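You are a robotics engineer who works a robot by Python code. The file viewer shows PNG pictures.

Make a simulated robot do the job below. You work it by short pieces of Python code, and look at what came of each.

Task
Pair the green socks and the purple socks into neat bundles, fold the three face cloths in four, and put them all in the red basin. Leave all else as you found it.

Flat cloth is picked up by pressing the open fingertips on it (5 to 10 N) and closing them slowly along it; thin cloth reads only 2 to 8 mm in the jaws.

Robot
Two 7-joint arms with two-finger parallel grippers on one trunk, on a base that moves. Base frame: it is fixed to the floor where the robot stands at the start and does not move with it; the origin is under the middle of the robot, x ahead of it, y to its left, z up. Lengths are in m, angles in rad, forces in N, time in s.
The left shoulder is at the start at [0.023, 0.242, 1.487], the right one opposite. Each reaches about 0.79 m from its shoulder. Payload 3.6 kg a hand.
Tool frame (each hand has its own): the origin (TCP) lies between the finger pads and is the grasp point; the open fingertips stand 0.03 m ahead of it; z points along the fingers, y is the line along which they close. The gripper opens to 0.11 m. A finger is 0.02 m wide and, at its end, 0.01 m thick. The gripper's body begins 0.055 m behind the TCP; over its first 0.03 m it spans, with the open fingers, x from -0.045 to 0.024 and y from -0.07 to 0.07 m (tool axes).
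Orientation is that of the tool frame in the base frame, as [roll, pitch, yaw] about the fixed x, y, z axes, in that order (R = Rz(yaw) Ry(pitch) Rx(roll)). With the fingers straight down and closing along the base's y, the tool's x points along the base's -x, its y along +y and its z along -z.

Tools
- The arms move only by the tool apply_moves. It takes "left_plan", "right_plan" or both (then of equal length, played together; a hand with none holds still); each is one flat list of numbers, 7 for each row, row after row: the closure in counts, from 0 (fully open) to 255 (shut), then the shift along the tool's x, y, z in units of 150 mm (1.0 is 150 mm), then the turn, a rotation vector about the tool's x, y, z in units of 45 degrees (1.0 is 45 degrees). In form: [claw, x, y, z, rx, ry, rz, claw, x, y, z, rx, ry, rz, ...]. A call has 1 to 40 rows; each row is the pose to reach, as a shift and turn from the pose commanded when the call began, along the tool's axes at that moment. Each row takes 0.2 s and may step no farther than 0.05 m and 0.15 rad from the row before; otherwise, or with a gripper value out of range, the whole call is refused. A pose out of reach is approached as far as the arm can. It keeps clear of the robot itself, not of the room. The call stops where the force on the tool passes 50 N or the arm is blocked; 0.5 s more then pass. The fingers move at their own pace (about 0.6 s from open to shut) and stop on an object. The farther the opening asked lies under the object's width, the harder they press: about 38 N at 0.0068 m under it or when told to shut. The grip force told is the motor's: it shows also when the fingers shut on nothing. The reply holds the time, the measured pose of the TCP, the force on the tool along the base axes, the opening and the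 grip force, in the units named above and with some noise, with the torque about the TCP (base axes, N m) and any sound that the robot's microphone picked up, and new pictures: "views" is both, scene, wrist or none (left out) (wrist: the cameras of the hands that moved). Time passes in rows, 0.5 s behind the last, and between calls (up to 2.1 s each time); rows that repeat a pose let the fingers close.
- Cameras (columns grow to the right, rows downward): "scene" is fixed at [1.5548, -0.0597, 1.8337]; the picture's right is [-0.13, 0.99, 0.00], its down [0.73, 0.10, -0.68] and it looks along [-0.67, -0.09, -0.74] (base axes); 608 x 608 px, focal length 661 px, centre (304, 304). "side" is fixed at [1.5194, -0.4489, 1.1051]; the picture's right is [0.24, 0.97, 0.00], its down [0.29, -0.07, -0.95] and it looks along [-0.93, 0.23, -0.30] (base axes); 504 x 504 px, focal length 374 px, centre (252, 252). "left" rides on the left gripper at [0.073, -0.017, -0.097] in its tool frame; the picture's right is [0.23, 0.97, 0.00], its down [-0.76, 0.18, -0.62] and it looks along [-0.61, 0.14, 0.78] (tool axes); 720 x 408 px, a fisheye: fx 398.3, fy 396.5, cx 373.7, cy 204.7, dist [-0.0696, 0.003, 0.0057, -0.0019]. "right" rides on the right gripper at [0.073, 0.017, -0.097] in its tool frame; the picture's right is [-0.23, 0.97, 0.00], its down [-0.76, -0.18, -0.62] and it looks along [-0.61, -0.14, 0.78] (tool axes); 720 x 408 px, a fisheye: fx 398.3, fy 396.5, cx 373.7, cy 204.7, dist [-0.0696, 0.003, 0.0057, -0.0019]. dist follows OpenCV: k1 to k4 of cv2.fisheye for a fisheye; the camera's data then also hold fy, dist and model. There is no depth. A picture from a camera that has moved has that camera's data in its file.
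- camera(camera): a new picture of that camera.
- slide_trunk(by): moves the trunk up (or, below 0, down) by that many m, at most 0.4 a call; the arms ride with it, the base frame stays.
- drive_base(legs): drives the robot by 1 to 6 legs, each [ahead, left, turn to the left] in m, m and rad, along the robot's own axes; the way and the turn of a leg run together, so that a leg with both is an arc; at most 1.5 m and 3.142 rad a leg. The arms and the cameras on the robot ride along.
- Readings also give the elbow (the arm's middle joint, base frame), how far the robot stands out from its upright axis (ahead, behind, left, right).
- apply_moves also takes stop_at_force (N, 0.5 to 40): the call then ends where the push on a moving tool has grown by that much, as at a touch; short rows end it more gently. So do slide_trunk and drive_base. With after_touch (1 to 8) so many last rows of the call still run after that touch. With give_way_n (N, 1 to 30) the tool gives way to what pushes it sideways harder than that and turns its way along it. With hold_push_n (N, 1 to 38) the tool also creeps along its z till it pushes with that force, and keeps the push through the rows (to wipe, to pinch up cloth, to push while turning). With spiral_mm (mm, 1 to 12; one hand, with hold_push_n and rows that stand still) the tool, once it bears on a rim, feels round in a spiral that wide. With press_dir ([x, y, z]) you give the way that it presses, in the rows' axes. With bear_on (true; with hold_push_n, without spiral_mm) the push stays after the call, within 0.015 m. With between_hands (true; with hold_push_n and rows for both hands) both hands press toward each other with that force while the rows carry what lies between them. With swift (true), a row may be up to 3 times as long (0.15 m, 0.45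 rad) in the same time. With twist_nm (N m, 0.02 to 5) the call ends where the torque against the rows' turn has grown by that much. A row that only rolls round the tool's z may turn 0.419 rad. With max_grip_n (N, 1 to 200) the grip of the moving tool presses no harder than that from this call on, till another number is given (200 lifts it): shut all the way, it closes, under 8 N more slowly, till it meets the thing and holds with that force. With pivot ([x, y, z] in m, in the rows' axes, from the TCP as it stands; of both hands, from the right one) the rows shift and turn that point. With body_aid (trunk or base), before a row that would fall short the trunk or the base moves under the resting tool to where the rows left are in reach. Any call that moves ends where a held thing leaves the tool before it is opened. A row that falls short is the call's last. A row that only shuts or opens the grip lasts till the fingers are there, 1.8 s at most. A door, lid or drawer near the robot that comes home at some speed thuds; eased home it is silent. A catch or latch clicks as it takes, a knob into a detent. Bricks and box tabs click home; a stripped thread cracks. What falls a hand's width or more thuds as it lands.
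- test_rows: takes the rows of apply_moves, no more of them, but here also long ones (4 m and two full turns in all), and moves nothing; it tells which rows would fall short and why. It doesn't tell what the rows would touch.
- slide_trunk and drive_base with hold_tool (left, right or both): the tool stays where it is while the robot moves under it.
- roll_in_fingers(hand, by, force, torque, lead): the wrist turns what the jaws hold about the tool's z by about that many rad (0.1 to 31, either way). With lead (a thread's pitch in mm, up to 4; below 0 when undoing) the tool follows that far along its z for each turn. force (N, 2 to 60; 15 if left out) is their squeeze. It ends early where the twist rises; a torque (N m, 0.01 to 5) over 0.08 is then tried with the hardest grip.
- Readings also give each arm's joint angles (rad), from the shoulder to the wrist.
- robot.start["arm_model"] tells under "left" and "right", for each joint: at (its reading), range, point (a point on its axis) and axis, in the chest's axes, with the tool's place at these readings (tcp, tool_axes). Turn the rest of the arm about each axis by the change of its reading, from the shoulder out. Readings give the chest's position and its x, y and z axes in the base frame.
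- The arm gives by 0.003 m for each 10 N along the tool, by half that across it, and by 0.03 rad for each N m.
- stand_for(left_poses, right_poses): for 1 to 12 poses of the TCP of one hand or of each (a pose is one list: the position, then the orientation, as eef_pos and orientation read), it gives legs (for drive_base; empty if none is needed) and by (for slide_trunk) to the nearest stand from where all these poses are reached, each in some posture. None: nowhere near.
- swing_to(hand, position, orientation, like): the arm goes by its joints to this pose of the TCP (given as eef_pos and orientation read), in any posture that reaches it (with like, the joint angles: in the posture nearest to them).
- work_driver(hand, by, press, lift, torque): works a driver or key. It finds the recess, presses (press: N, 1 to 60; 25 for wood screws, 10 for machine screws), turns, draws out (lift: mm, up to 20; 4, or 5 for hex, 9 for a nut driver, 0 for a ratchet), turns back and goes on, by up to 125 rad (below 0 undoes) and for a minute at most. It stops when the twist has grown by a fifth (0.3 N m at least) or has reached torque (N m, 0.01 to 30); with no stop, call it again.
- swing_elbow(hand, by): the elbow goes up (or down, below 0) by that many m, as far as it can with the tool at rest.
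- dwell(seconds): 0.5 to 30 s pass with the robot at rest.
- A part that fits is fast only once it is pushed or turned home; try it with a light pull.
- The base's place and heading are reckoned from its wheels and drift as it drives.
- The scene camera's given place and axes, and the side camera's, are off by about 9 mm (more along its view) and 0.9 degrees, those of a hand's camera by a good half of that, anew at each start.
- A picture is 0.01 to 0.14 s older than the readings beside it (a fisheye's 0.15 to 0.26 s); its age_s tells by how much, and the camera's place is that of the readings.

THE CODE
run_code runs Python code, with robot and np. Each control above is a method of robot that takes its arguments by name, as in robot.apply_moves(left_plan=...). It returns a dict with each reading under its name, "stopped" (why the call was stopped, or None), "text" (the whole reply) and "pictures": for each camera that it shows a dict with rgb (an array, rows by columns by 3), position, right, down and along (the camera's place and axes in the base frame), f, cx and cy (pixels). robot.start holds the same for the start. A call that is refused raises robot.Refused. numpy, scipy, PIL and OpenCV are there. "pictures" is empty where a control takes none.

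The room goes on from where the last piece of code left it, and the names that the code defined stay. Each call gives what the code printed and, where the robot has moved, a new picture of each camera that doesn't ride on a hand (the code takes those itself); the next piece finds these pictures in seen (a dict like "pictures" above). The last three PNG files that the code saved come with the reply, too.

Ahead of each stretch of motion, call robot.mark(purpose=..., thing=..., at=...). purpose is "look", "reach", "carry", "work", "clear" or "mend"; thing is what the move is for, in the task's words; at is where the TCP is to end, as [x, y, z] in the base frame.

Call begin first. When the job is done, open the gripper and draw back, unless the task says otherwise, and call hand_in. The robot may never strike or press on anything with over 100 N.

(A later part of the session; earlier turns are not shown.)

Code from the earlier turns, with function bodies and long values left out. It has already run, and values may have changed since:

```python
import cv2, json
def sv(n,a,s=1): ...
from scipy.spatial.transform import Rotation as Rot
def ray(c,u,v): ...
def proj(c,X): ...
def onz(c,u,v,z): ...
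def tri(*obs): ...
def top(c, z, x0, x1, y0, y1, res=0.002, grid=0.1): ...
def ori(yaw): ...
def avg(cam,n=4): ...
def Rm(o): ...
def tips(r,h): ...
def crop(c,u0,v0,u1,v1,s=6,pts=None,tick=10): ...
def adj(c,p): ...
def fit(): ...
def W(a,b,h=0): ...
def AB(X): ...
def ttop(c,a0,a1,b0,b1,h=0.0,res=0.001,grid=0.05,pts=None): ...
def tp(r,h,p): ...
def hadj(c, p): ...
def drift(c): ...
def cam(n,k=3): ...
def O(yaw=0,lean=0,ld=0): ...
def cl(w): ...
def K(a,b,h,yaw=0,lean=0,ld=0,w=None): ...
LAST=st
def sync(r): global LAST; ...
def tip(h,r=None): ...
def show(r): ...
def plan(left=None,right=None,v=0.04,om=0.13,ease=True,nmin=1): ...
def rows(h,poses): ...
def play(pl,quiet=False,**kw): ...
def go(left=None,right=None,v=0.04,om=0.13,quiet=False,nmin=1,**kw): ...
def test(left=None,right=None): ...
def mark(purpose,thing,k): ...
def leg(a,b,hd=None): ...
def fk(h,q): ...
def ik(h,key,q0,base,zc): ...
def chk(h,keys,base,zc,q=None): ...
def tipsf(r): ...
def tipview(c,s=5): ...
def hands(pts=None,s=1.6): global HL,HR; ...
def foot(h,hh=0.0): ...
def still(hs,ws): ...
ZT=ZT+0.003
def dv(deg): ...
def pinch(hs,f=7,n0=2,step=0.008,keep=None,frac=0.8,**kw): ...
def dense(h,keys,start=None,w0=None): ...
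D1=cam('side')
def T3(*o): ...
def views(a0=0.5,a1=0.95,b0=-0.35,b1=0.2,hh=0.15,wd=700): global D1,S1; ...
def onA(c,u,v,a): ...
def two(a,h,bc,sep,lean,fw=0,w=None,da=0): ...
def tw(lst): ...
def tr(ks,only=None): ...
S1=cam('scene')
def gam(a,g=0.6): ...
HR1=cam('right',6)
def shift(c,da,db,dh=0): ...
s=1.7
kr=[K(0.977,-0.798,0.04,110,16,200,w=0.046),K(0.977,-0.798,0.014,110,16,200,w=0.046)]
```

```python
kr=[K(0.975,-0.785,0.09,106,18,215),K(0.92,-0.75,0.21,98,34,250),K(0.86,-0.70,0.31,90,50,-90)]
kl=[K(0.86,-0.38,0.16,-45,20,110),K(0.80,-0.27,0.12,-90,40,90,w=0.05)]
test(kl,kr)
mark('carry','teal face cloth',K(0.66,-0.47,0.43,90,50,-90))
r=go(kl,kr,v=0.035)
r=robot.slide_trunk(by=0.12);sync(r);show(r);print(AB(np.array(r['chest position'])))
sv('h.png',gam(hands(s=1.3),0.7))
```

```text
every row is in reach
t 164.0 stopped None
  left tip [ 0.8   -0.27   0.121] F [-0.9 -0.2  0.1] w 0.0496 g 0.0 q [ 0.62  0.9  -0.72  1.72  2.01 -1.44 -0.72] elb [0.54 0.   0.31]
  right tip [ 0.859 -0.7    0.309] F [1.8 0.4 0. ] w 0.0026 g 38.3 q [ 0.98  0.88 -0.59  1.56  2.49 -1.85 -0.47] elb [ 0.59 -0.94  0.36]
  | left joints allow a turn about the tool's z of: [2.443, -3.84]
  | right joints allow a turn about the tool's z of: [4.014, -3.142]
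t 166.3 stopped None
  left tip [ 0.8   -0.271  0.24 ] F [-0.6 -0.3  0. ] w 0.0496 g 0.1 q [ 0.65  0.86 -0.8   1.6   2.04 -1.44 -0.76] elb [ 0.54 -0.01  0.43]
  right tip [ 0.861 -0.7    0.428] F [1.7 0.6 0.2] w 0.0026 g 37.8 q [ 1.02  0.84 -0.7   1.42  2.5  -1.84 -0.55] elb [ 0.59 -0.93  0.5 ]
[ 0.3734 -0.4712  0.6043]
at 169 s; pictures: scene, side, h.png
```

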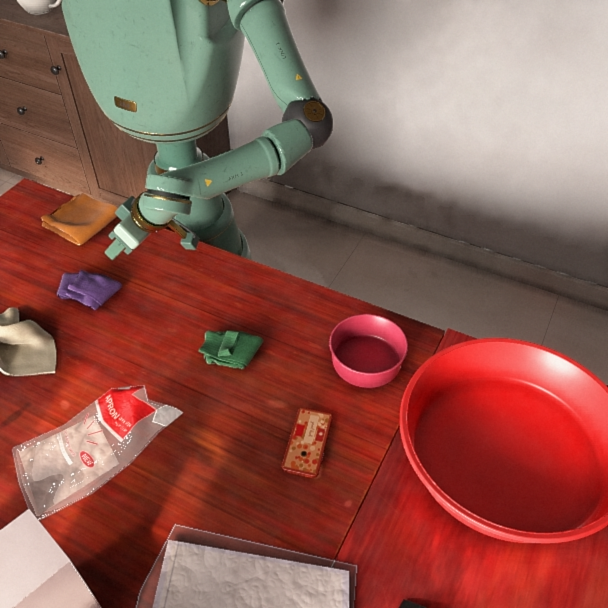

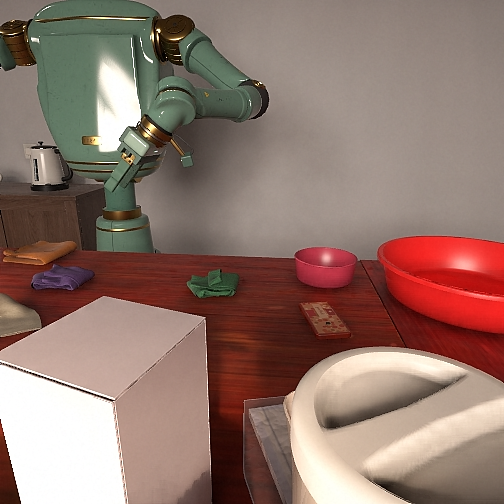

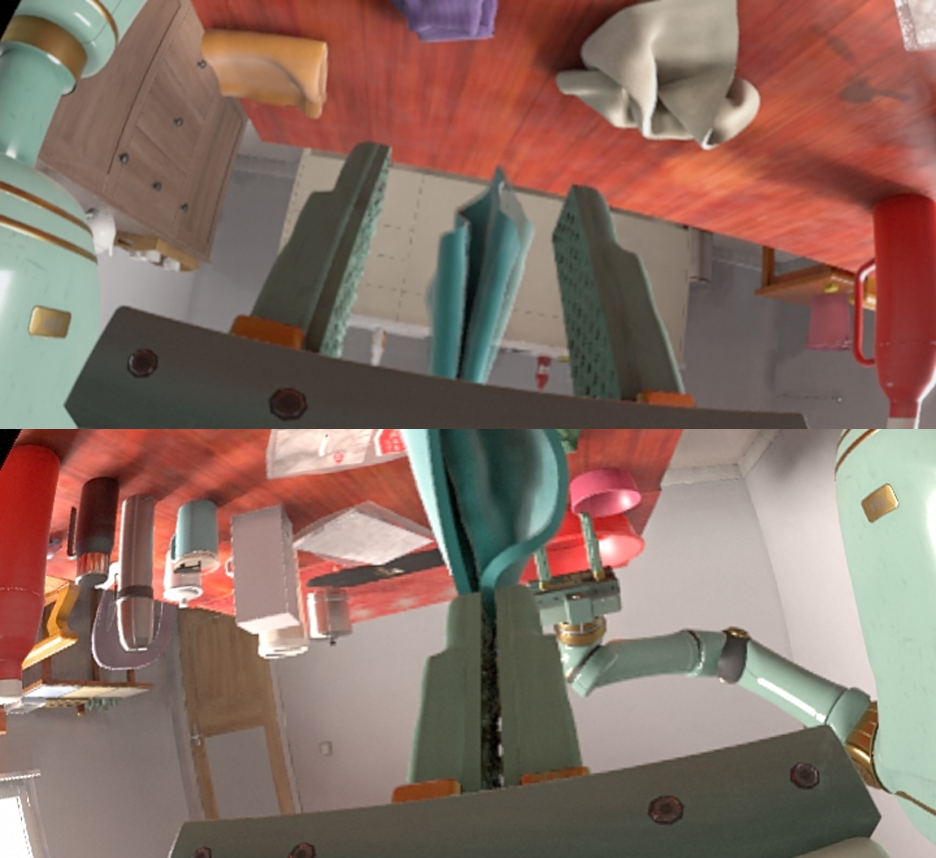

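```python
r=robot.drive_base(legs=[leg(0.225,-0.37)]);sync(r);print(r['stopped'],r['robot x, y, heading'])
kr=[K(0.66,-0.47,0.42,90,35,-90)]
test(None,kr)
r=go(right=kr,v=0.025)
```

```text
None [0.0963, -0.4253, -0.326]
every row is in reach
t 176.6 stopped None
  left tip [ 0.671 -0.164  0.24 ] F [-0.6 -0.1  0.2] w 0.0496 g 0.0 q [ 0.65  0.86 -0.8   1.6   2.04 -1.44 -0.76] elb [0.4  0.1  0.43]
  right tip [ 0.659 -0.47   0.42 ] F [ 1.2  0.3 -0.3] w 0.0026 g 37.7 q [ 1.11  0.76 -0.92  1.92  2.15 -1.71 -0.02] elb [ 0.49 -0.81  0.5 ]
  | right joints allow a turn about the tool's z of: [4.014, -3.665]
at 177 s; pictures: scene, side
```

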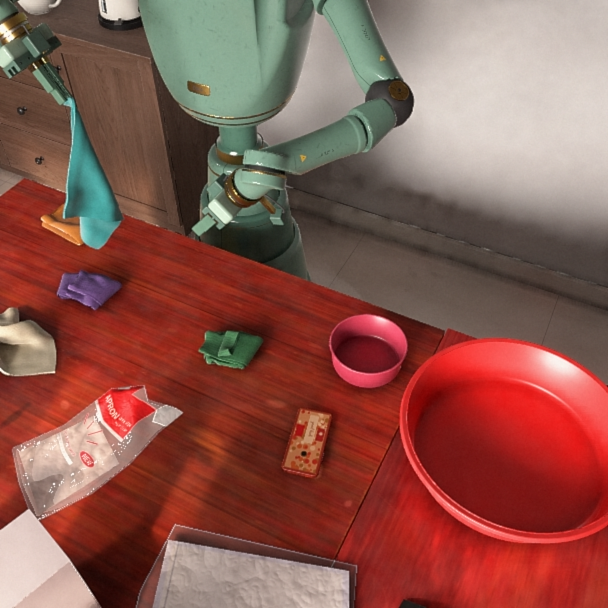

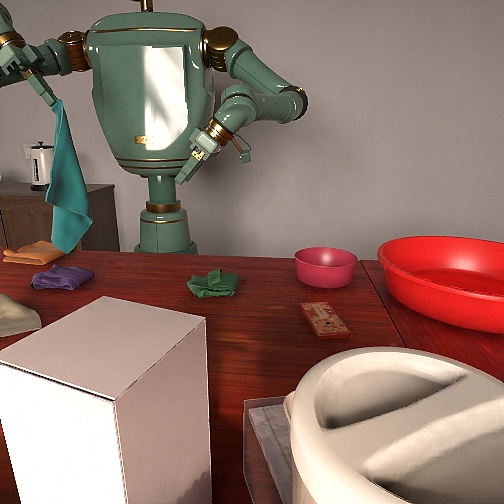

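```python
sv('v.png',gam(views(0.6,0.72,-0.6,-0.34,0.47),0.7));sv('h.png',gam(hands(s=1.5),0.7))
```

```text
at 185 s; pictures: v.png, h.png
```

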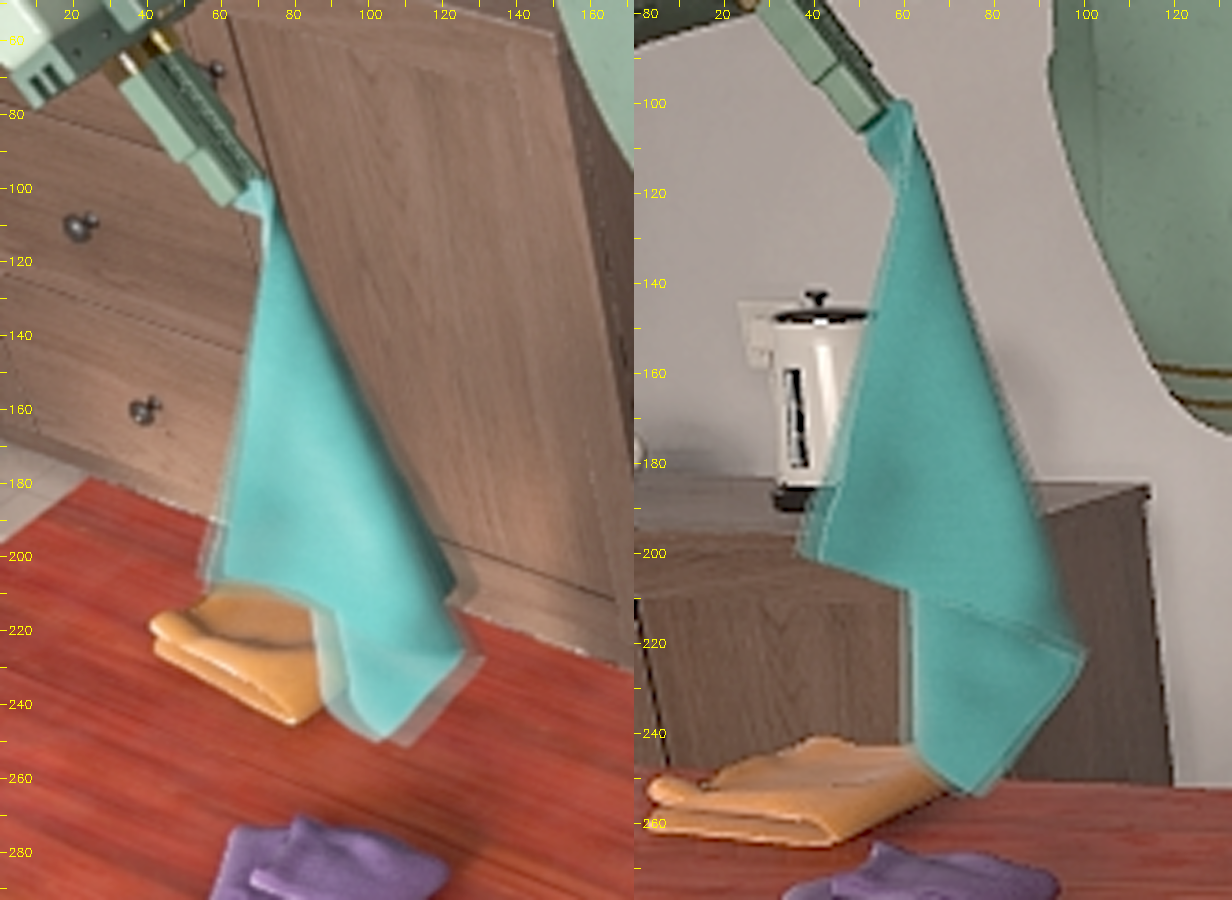

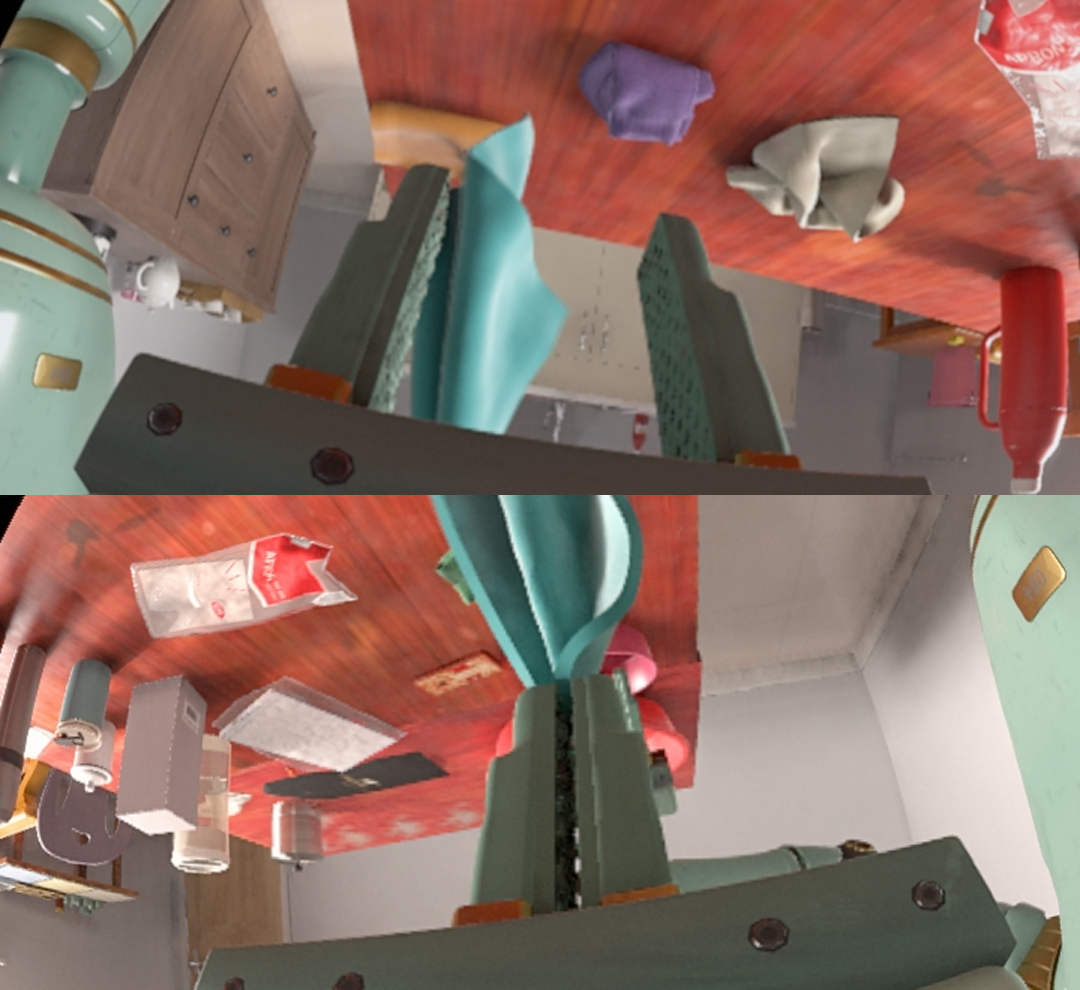

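```python
def KH(a,b,h,az,el=0,roll=0,w=None):
    """level hand: pointing to table direction az, el deg upward, camera underneath"""
    k=K(a,b,h,az,90+el,az+180,w);R=k[1]*Rot.from_rotvec([0,0,np.radians(roll)])
    return (W(a,b,h)-R.apply([0,0,0.03]),R,w)
kl=[KH(0.595,-0.30,0.19,-65,-5,w=0.09)]
test(kl)
mark('reach','teal face cloth',KH(0.63,-0.43,0.17,-65))
r=go(kl)
def snap():
    global S1,D1,HL,HR
    HL=cam('left',1);S1=cam('scene',1);D1=cam('side',1);HR=cam('right',1)
def hv(c,s=1.5,g=0.7,pts=None):
    a=gam(cv2.resize(c['rgb'][:330],None,fx=s,fy=s,interpolation=cv2.INTER_CUBIC),g)
    for X in (pts or []):
        u,v=proj(c,X);cv2.drawMarker(a,(int(u*s),int(v*s)),(255,0,255),cv2.MARKER_CROSS,10,1)
    return a
def fv(box,g=0.7,H=800,pts=None):
    out=[]
    for c in(S1,D1):
        uv=proj(c,np.array([W(a,b,h) for a in box[0:2] for b in box[2:4] for h in box[4:6]]))
        n=c['rgb'].shape[0];u0,v0=np.clip(uv.min(0),0,n).astype(int);u1,v1=np.clip(uv.max(0),0,n).astype(int)
        out.append(crop(c,u0,v0,u1,v1,min(H/(v1-v0),700/(u1-u0)),pts))
    H=max(o.shape[0] for o in out)
    return gam(np.hstack([np.pad(o,((0,H-o.shape[0]),(0,0),(0,0))) for o in out]),g)
snap();sv('h.png',np.vstack([hv(HL),hv(HR)]));sv('v.png',fv((0.6,0.72,-0.58,-0.3,0.02,0.45)))
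```

```text
every row is in reach
t 187.4 stopped None
  left tip [ 0.595 -0.3    0.19 ] F [-0.7 -0.4  0.4] w 0.0895 g 0.0 q [-0.11  0.41 -0.39  1.6   2.29 -0.9  -1.63] elb [ 0.25 -0.01  0.31]
  right tip [ 0.659 -0.47   0.42 ] F [ 1.4  0.2 -0.1] w 0.0026 g 38.3 q [ 1.11  0.76 -0.92  1.92  2.15 -1.71 -0.02] elb [ 0.49 -0.81  0.5 ]
  | left joints allow a turn about the tool's z of: [1.571, -5.061]
at 188 s; pictures: scene, side, h.png, v.png
```

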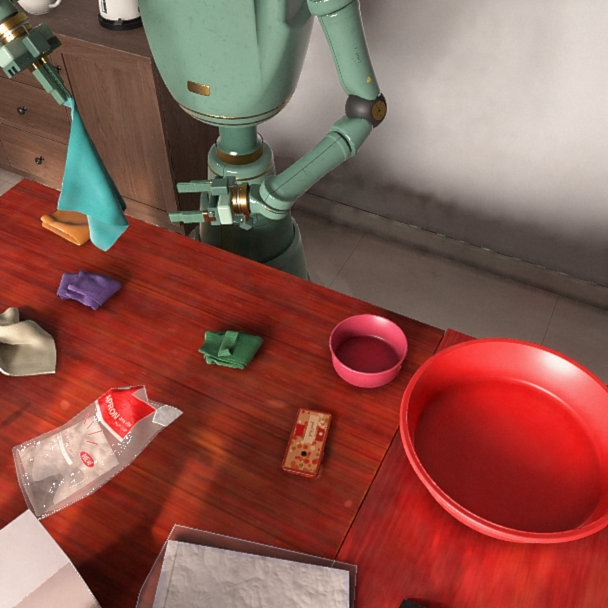

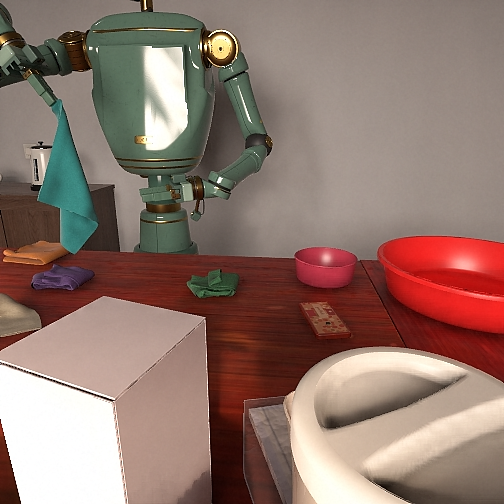

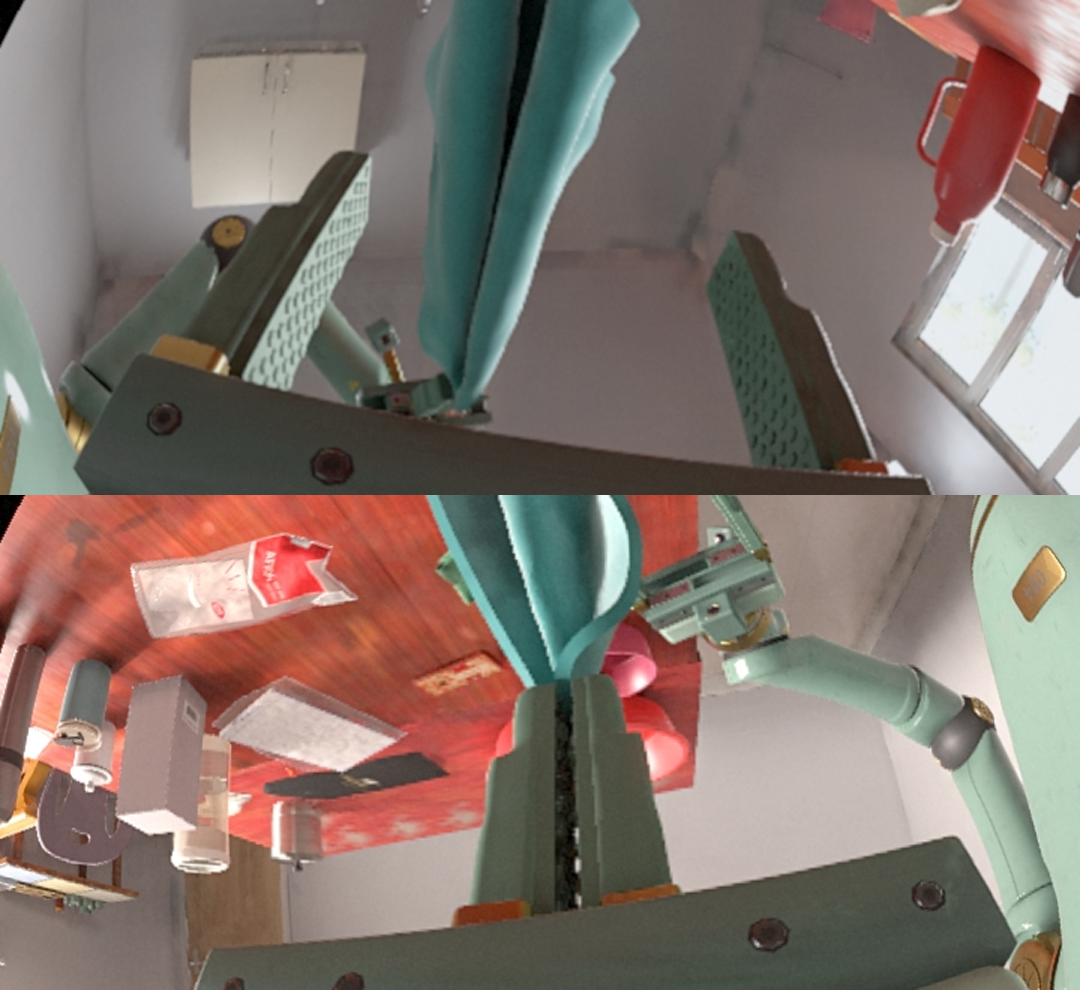

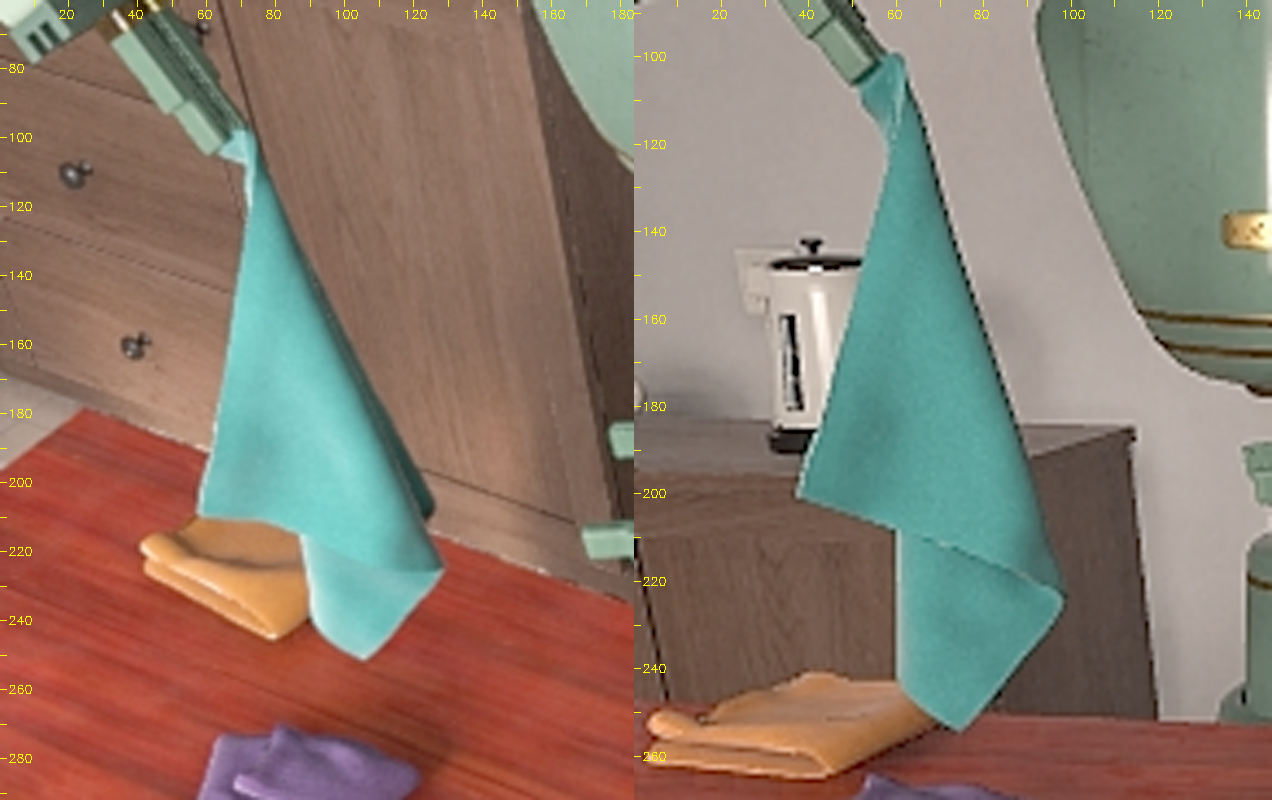

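```python
print('corner',T3((S1,58,209),(D1,38,200.5)),'mid',T3((S1,87,214),(D1,60.5,208)),'fold',T3((S1,128,225),(D1,98,224)),'bottom',T3((S1,105,251),(D1,75,254)))
for ys in([150,210,260],[30,-30,-80],[30,-30,-100]):
    for ln in(35,20):
        print(ys,ln,end=' ');test(None,[K(0.66,-0.47,0.42,y,ln,-90) for y in ys])
```

```text
corner (array([ 0.737, -0.503,  0.198]), array([0., 0.])) mid (array([ 0.7  , -0.468,  0.172]), array([0.004, 0.004])) fold (array([ 0.645, -0.408,  0.12 ]), array([0., 0.])) bottom (array([ 0.68 , -0.465,  0.045]), array([0., 0.]))
[150, 210, 260] 35 every row is in reach
[150, 210, 260] 20 every row is in reach
[30, -30, -80] 35 every row is in reach
[30, -30, -80] 20 every row is in reach
[30, -30, -100] 35 every row is in reach
[30, -30, -100] 20 every row is in reach
at 188 s; pictures: scene, side
```

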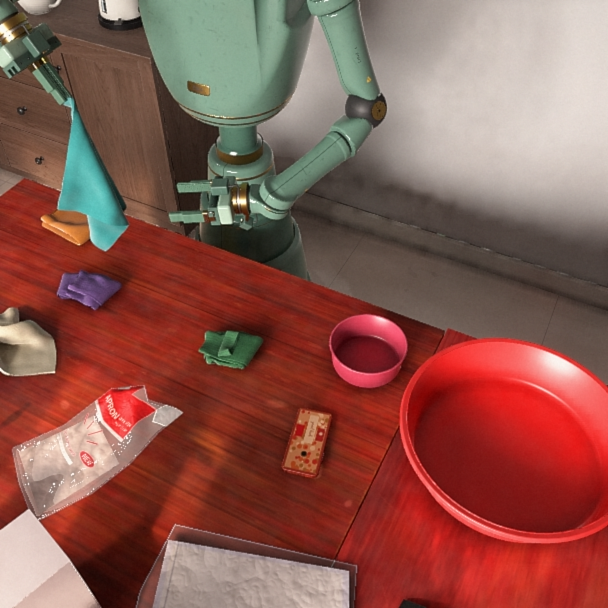

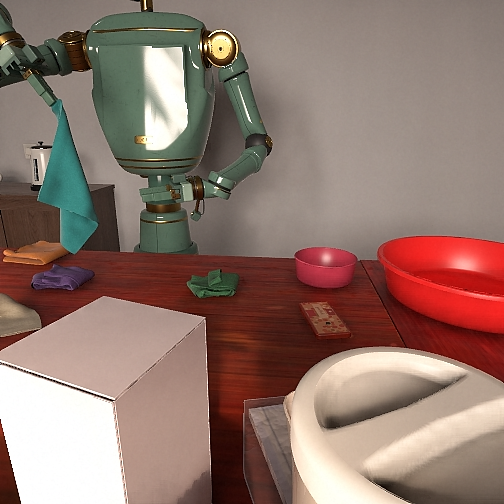

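```python
kr=[K(0.66,-0.475,0.415,y,l,-90) for y,l in((138,30),(186,25),(235,20))]
mark('work','teal face cloth',kr[-1])
r=go(right=kr,om=0.14)
```

```text
t 192.4 stopped None
  left tip [ 0.595 -0.3    0.19 ] F [-1.  -0.5  0.1] w 0.0895 g 0.1 q [-0.1   0.41 -0.39  1.6   2.28 -0.9  -1.63] elb [ 0.25 -0.01  0.31]
  right tip [ 0.661 -0.474  0.414] F [ 0.9  0.3 -0.3] w 0.0022 g 38.2 q [ 1.02  0.51 -0.72  1.89  2.26 -2.4  -2.08] elb [ 0.51 -0.74  0.46]
  | right joints allow a turn about the tool's z of: [6.283, -1.222]
at 193 s; pictures: scene, side
```

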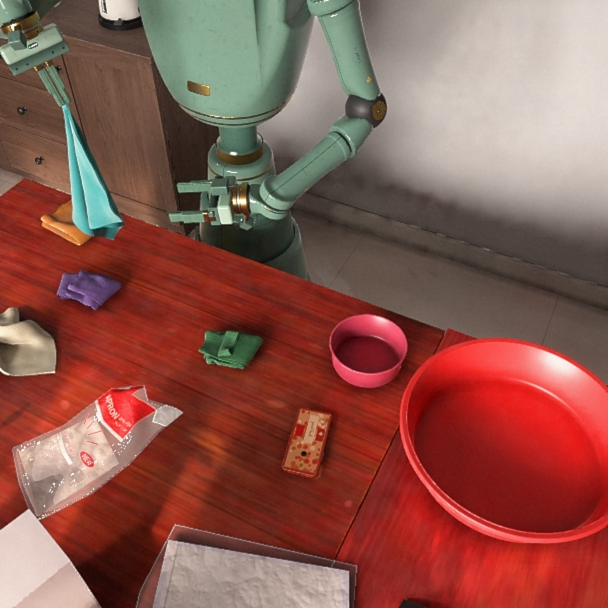

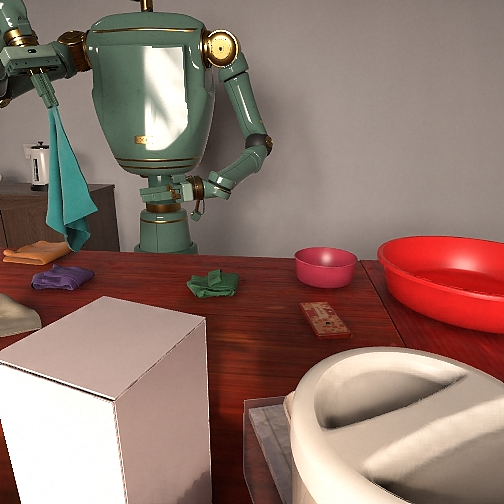

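```python
snap();sv('h.png',np.vstack([hv(HL),hv(HR)]));sv('v.png',fv((0.6,0.72,-0.58,-0.3,0.02,0.45)))
```

```text
at 197 s; pictures: h.png, v.png
```

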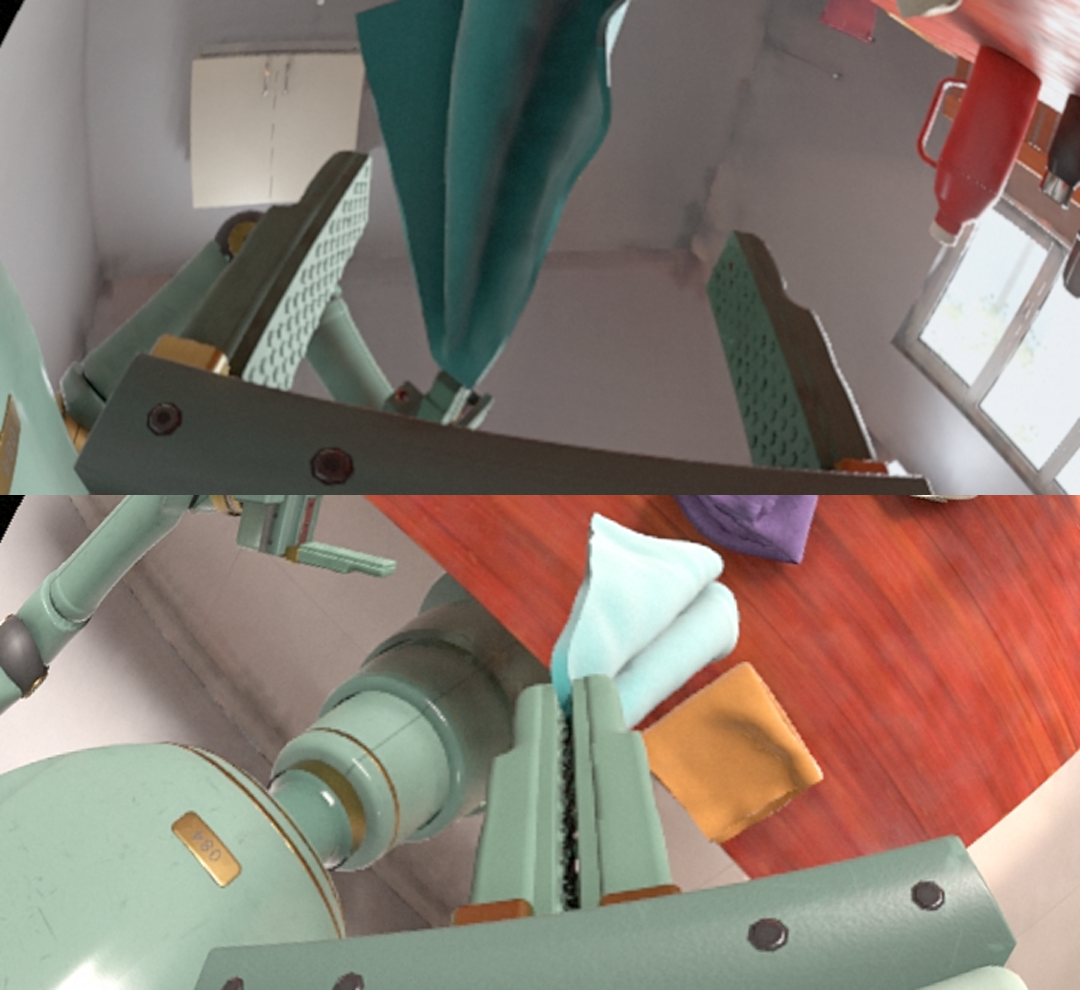

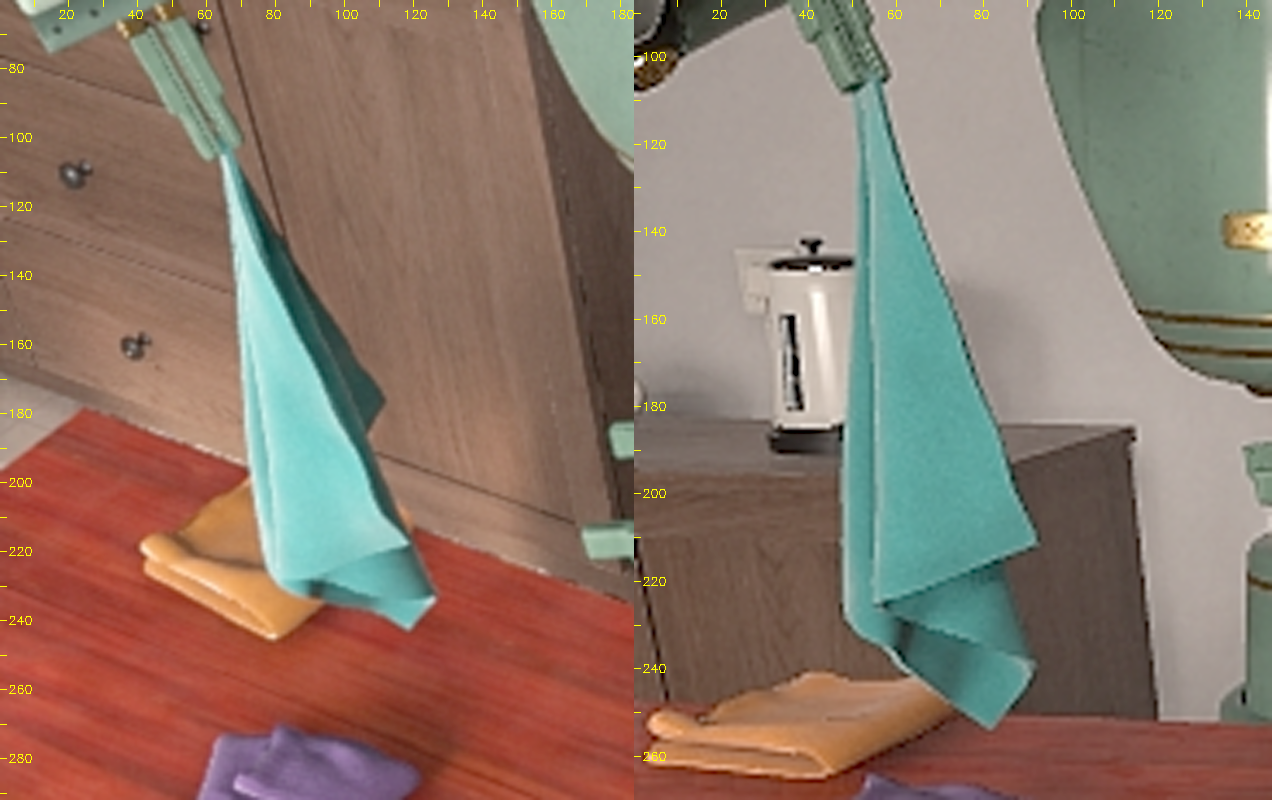

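```python
print('rear',T3((S1,112,176),(HL,358/1.5,15/1.5)),'hem',T3((S1,106,187),(HL,415/1.5,0)))
print('front',T3((S1,118,217),(D1,92,211.5),(HR,595/1.5,19/1.5)))
ims=[]
for i in range(4):
    c=cam('left',1);ims.append(gam(crop(c,200,0,440,80,2.5),0.7))
sv('a.png',np.vstack(ims))
```

```text
rear (array([ 0.57 , -0.498,  0.172]), array([0.003, 0.003])) hem (array([ 0.599, -0.495,  0.161]), array([0.003, 0.003]))
front (array([ 0.675, -0.4  ,  0.165]), array([0.003, 0.005, 0.005]))
at 198 s; pictures: a.png
```

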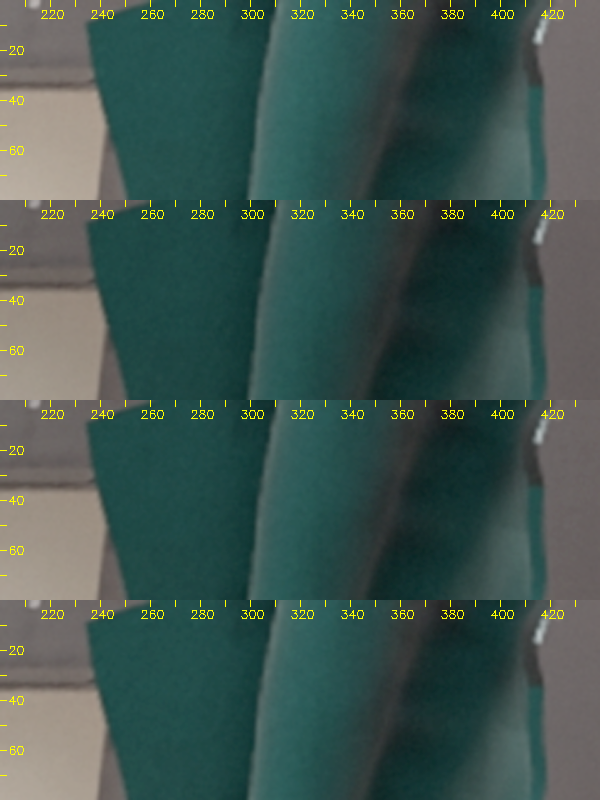

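```python
kr=[K(0.665,-0.48,0.415,165,20,-90)]
mark('work','teal face cloth',kr[-1])
r=go(right=kr,om=0.12)
```

```text
t 200.5 stopped None
  left tip [ 0.595 -0.3    0.19 ] F [-1.  -0.5  0.1] w 0.0895 g 0.1 q [-0.1   0.41 -0.39  1.6   2.28 -0.9  -1.63] elb [ 0.25 -0.01  0.31]
  right tip [ 0.664 -0.48   0.415] F [ 0.7  0.2 -0.1] w 0.0022 g 37.8 q [ 1.17  0.63 -0.92  1.88  2.2  -2.11 -1.03] elb [ 0.51 -0.77  0.5 ]
  | right joints allow a turn about the tool's z of: [5.061, -2.443]
at 201 s; pictures: scene, side
```

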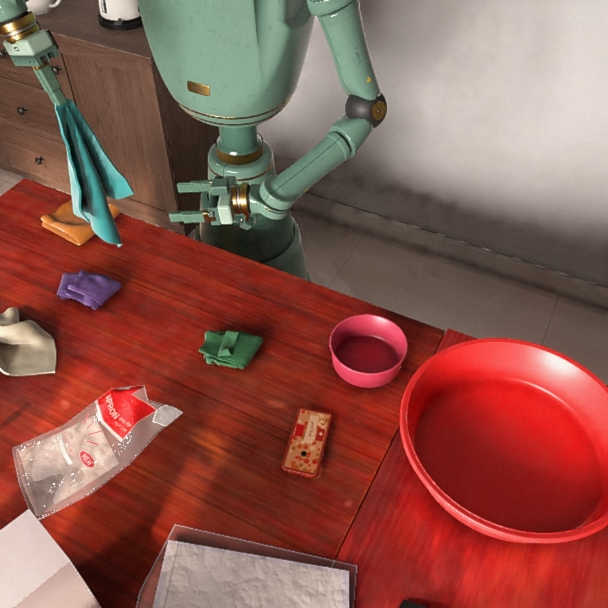

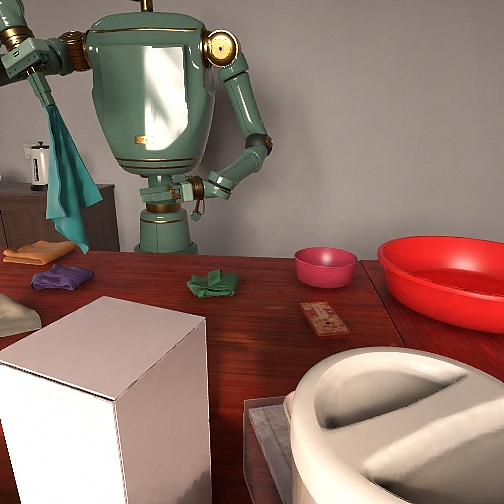

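```python
snap();sv('h.png',np.vstack([hv(HL),hv(HR)]));sv('v.png',fv((0.6,0.72,-0.58,-0.3,0.02,0.45)))
```

```text
at 204 s; pictures: h.png, v.png
```

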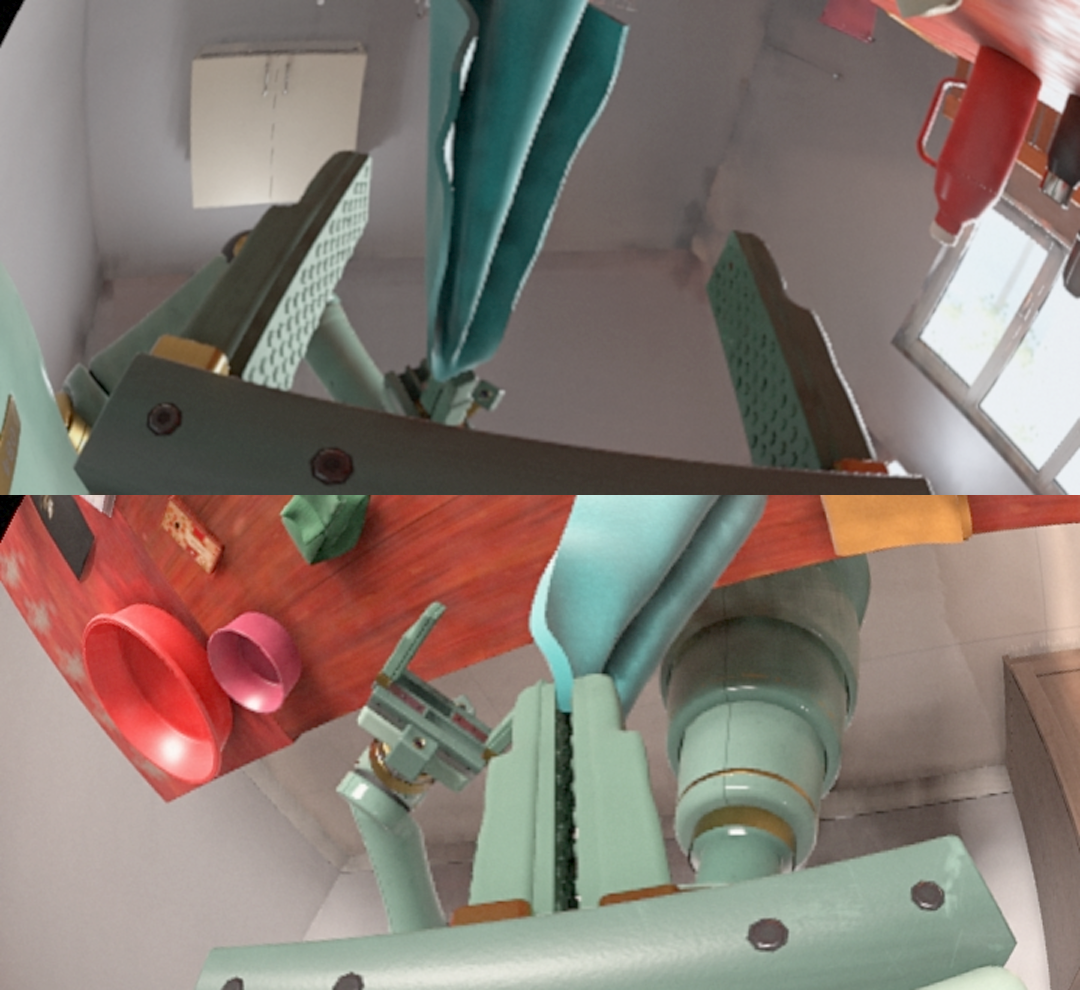

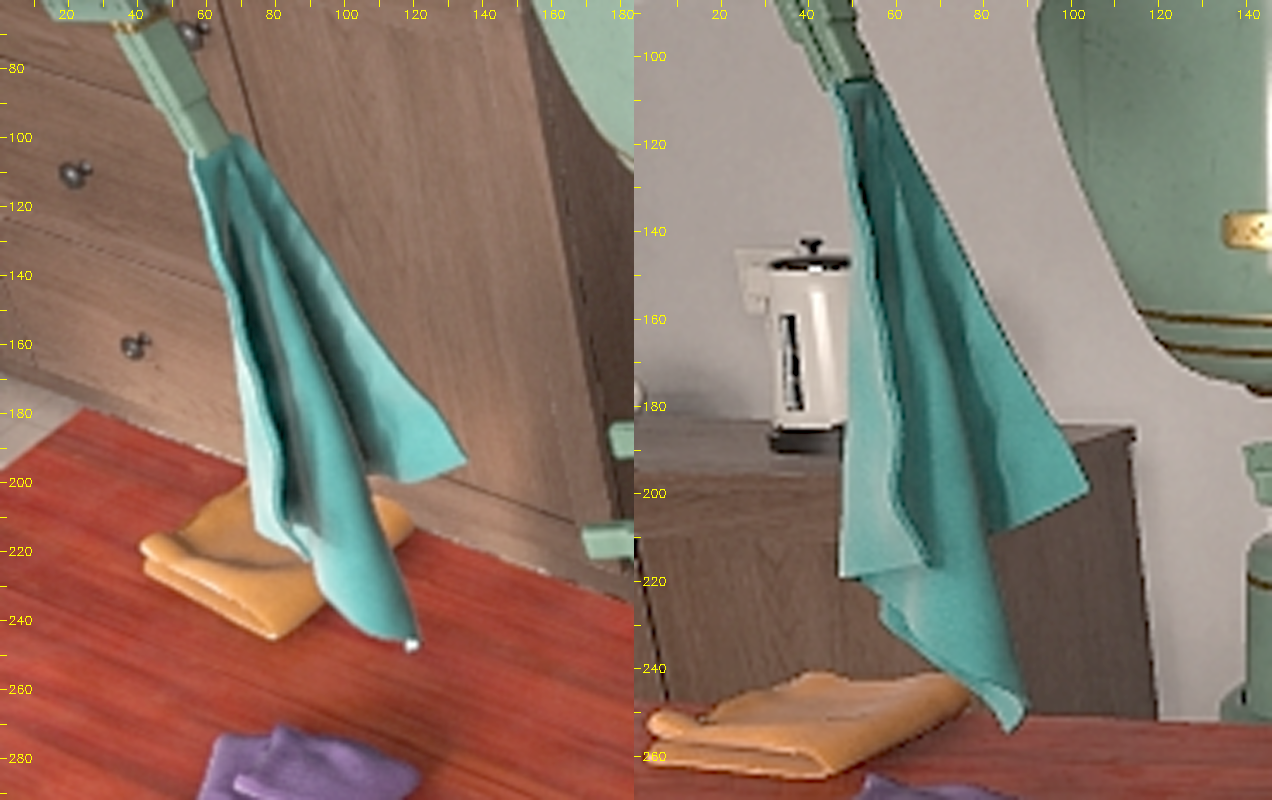

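```python
c3,e=T3((S1,135.5,193.5),(D1,104,199),(HL,472/1.5,14/1.5));print(c3,e,T3((S1,135.5,193.5),(D1,104,199)))
print('low hem',T3((S1,120,200),(D1,92,205)),T3((S1,108,198),(D1,82,209)),'up hem',T3((S1,124,175),(D1,96,183)))
kl=[KH(c3[0]-0.012,c3[1]+0.03,c3[2]+0.004,-68,5,w=0.06)]
test(kl)
mark('reach','teal face cloth',KH(c3[0]+0.01,c3[1]-0.026,c3[2]+0.012,-68,5))
r=go(kl,v=0.03)
snap();sv('h.png',hv(HL,1.8,pts=[W(*c3)]));sv('v.png',fv((0.56,0.7,-0.52,-0.28,0.08,0.3),pts=[tp(LAST,'left',[0,0,0.03])]))
```

```text
[ 0.598 -0.41   0.169] [0.005 0.011 0.016] (array([ 0.602, -0.405,  0.18 ]), array([0., 0.]))
low hem (array([ 0.626, -0.431,  0.168]), array([0.002, 0.002])) (array([ 0.622, -0.466,  0.157]), array([0.005, 0.005])) up hem (array([ 0.603, -0.423,  0.224]), array([0.001, 0.001]))
every row is in reach
t 205.1 stopped None
  left tip [ 0.586 -0.38   0.173] F [-1.2 -0.7  0.7] w 0.0599 g 0.1 q [-0.04  0.15 -0.39  1.3   2.42 -1.11 -1.84] elb [ 0.27 -0.09  0.29]
  right tip [ 0.664 -0.48   0.415] F [ 1.   0.1 -0.3] w 0.0022 g 37.7 q [ 1.17  0.63 -0.92  1.88  2.2  -2.11 -1.03] elb [ 0.51 -0.77  0.5 ]
  | left joints allow a turn about the tool's z of: [1.222, -5.061]
at 205 s; pictures: scene, side, h.png, v.png
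```

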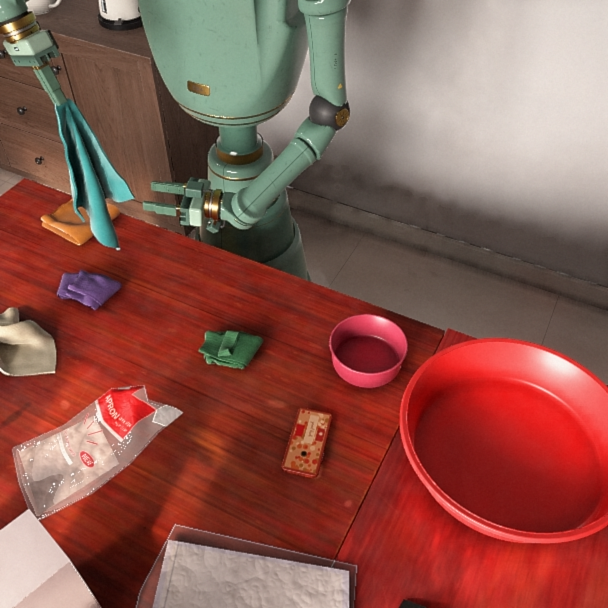

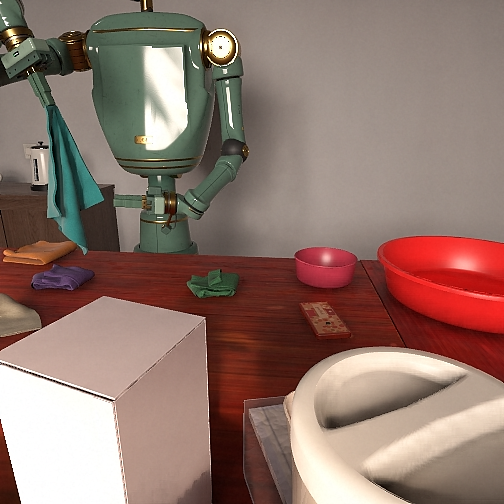

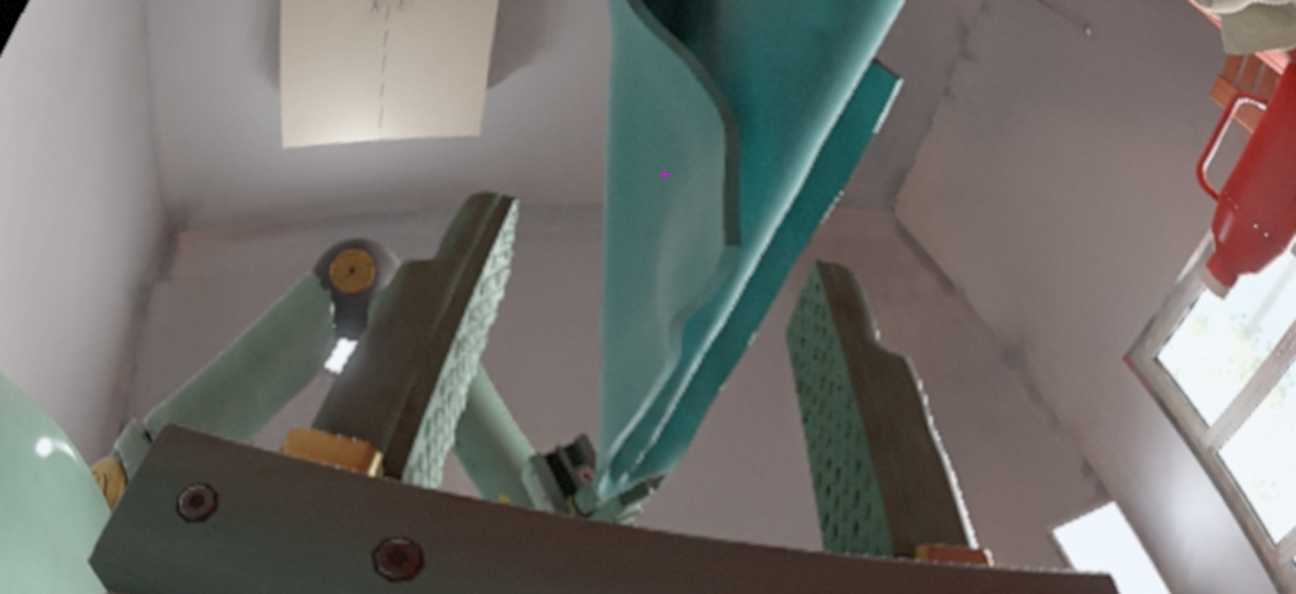

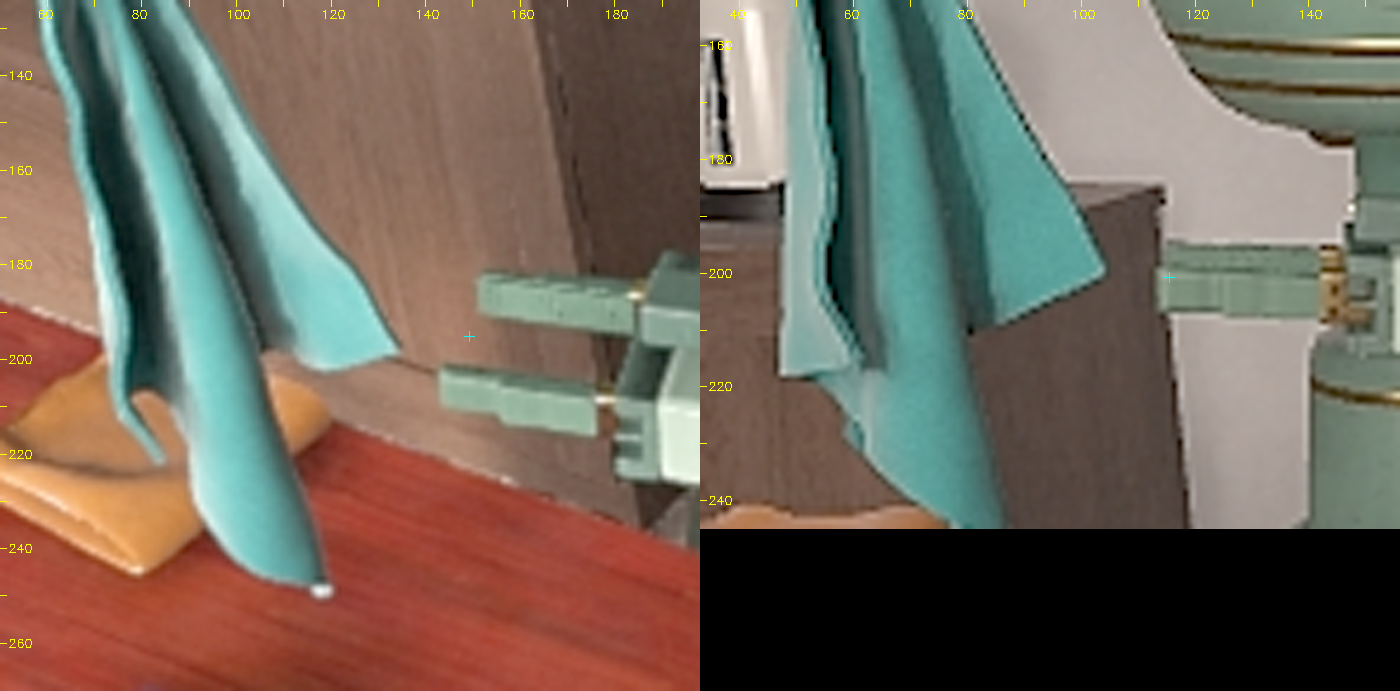

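```python
c3,e=T3((S1,134.5,199),(D1,104,199.5),(HL,735/1.8,243/1.8));print(c3,e,T3((S1,134.5,199),(HL,735/1.8,243/1.8)))
az,el=-72,12
d=np.array([np.cos(np.radians(az))*np.cos(np.radians(el)),np.sin(np.radians(az))*np.cos(np.radians(el)),np.sin(np.radians(el))])
g=c3+0.026*d+[-0.002,0,0.003]
kl=[KH(*(g-0.03*d),az,el-3,w=0.05),KH(*g,az,el,w=0.045)]
test(kl)
r=go(kl,v=0.02)
snap();sv('h.png',hv(HL,1.8));sv('v.png',fv((0.56,0.7,-0.52,-0.32,0.1,0.26),pts=[tp(LAST,'left',[0,0,0.03])]))
```

```text
[ 0.616 -0.398  0.18 ] [0.002 0.002 0.001] (array([ 0.616, -0.397,  0.179]), array([0.002, 0.002]))
every row is in reach
t 206.5 stopped None
  left tip [ 0.622 -0.421  0.188] F [-1.2 -0.6  0.7] w 0.0459 g 0.0 q [ 0.16  0.01 -0.39  1.01  2.53 -1.3  -1.88] elb [ 0.33 -0.13  0.3 ]
  right tip [ 0.665 -0.48   0.415] F [ 1.   0.2 -0.3] w 0.0022 g 38.3 q [ 1.17  0.63 -0.92  1.88  2.2  -2.11 -1.03] elb [ 0.51 -0.77  0.5 ]
  | left joints allow a turn about the tool's z of: [0.873, -5.061]
at 207 s; pictures: scene, side, h.png, v.png
```

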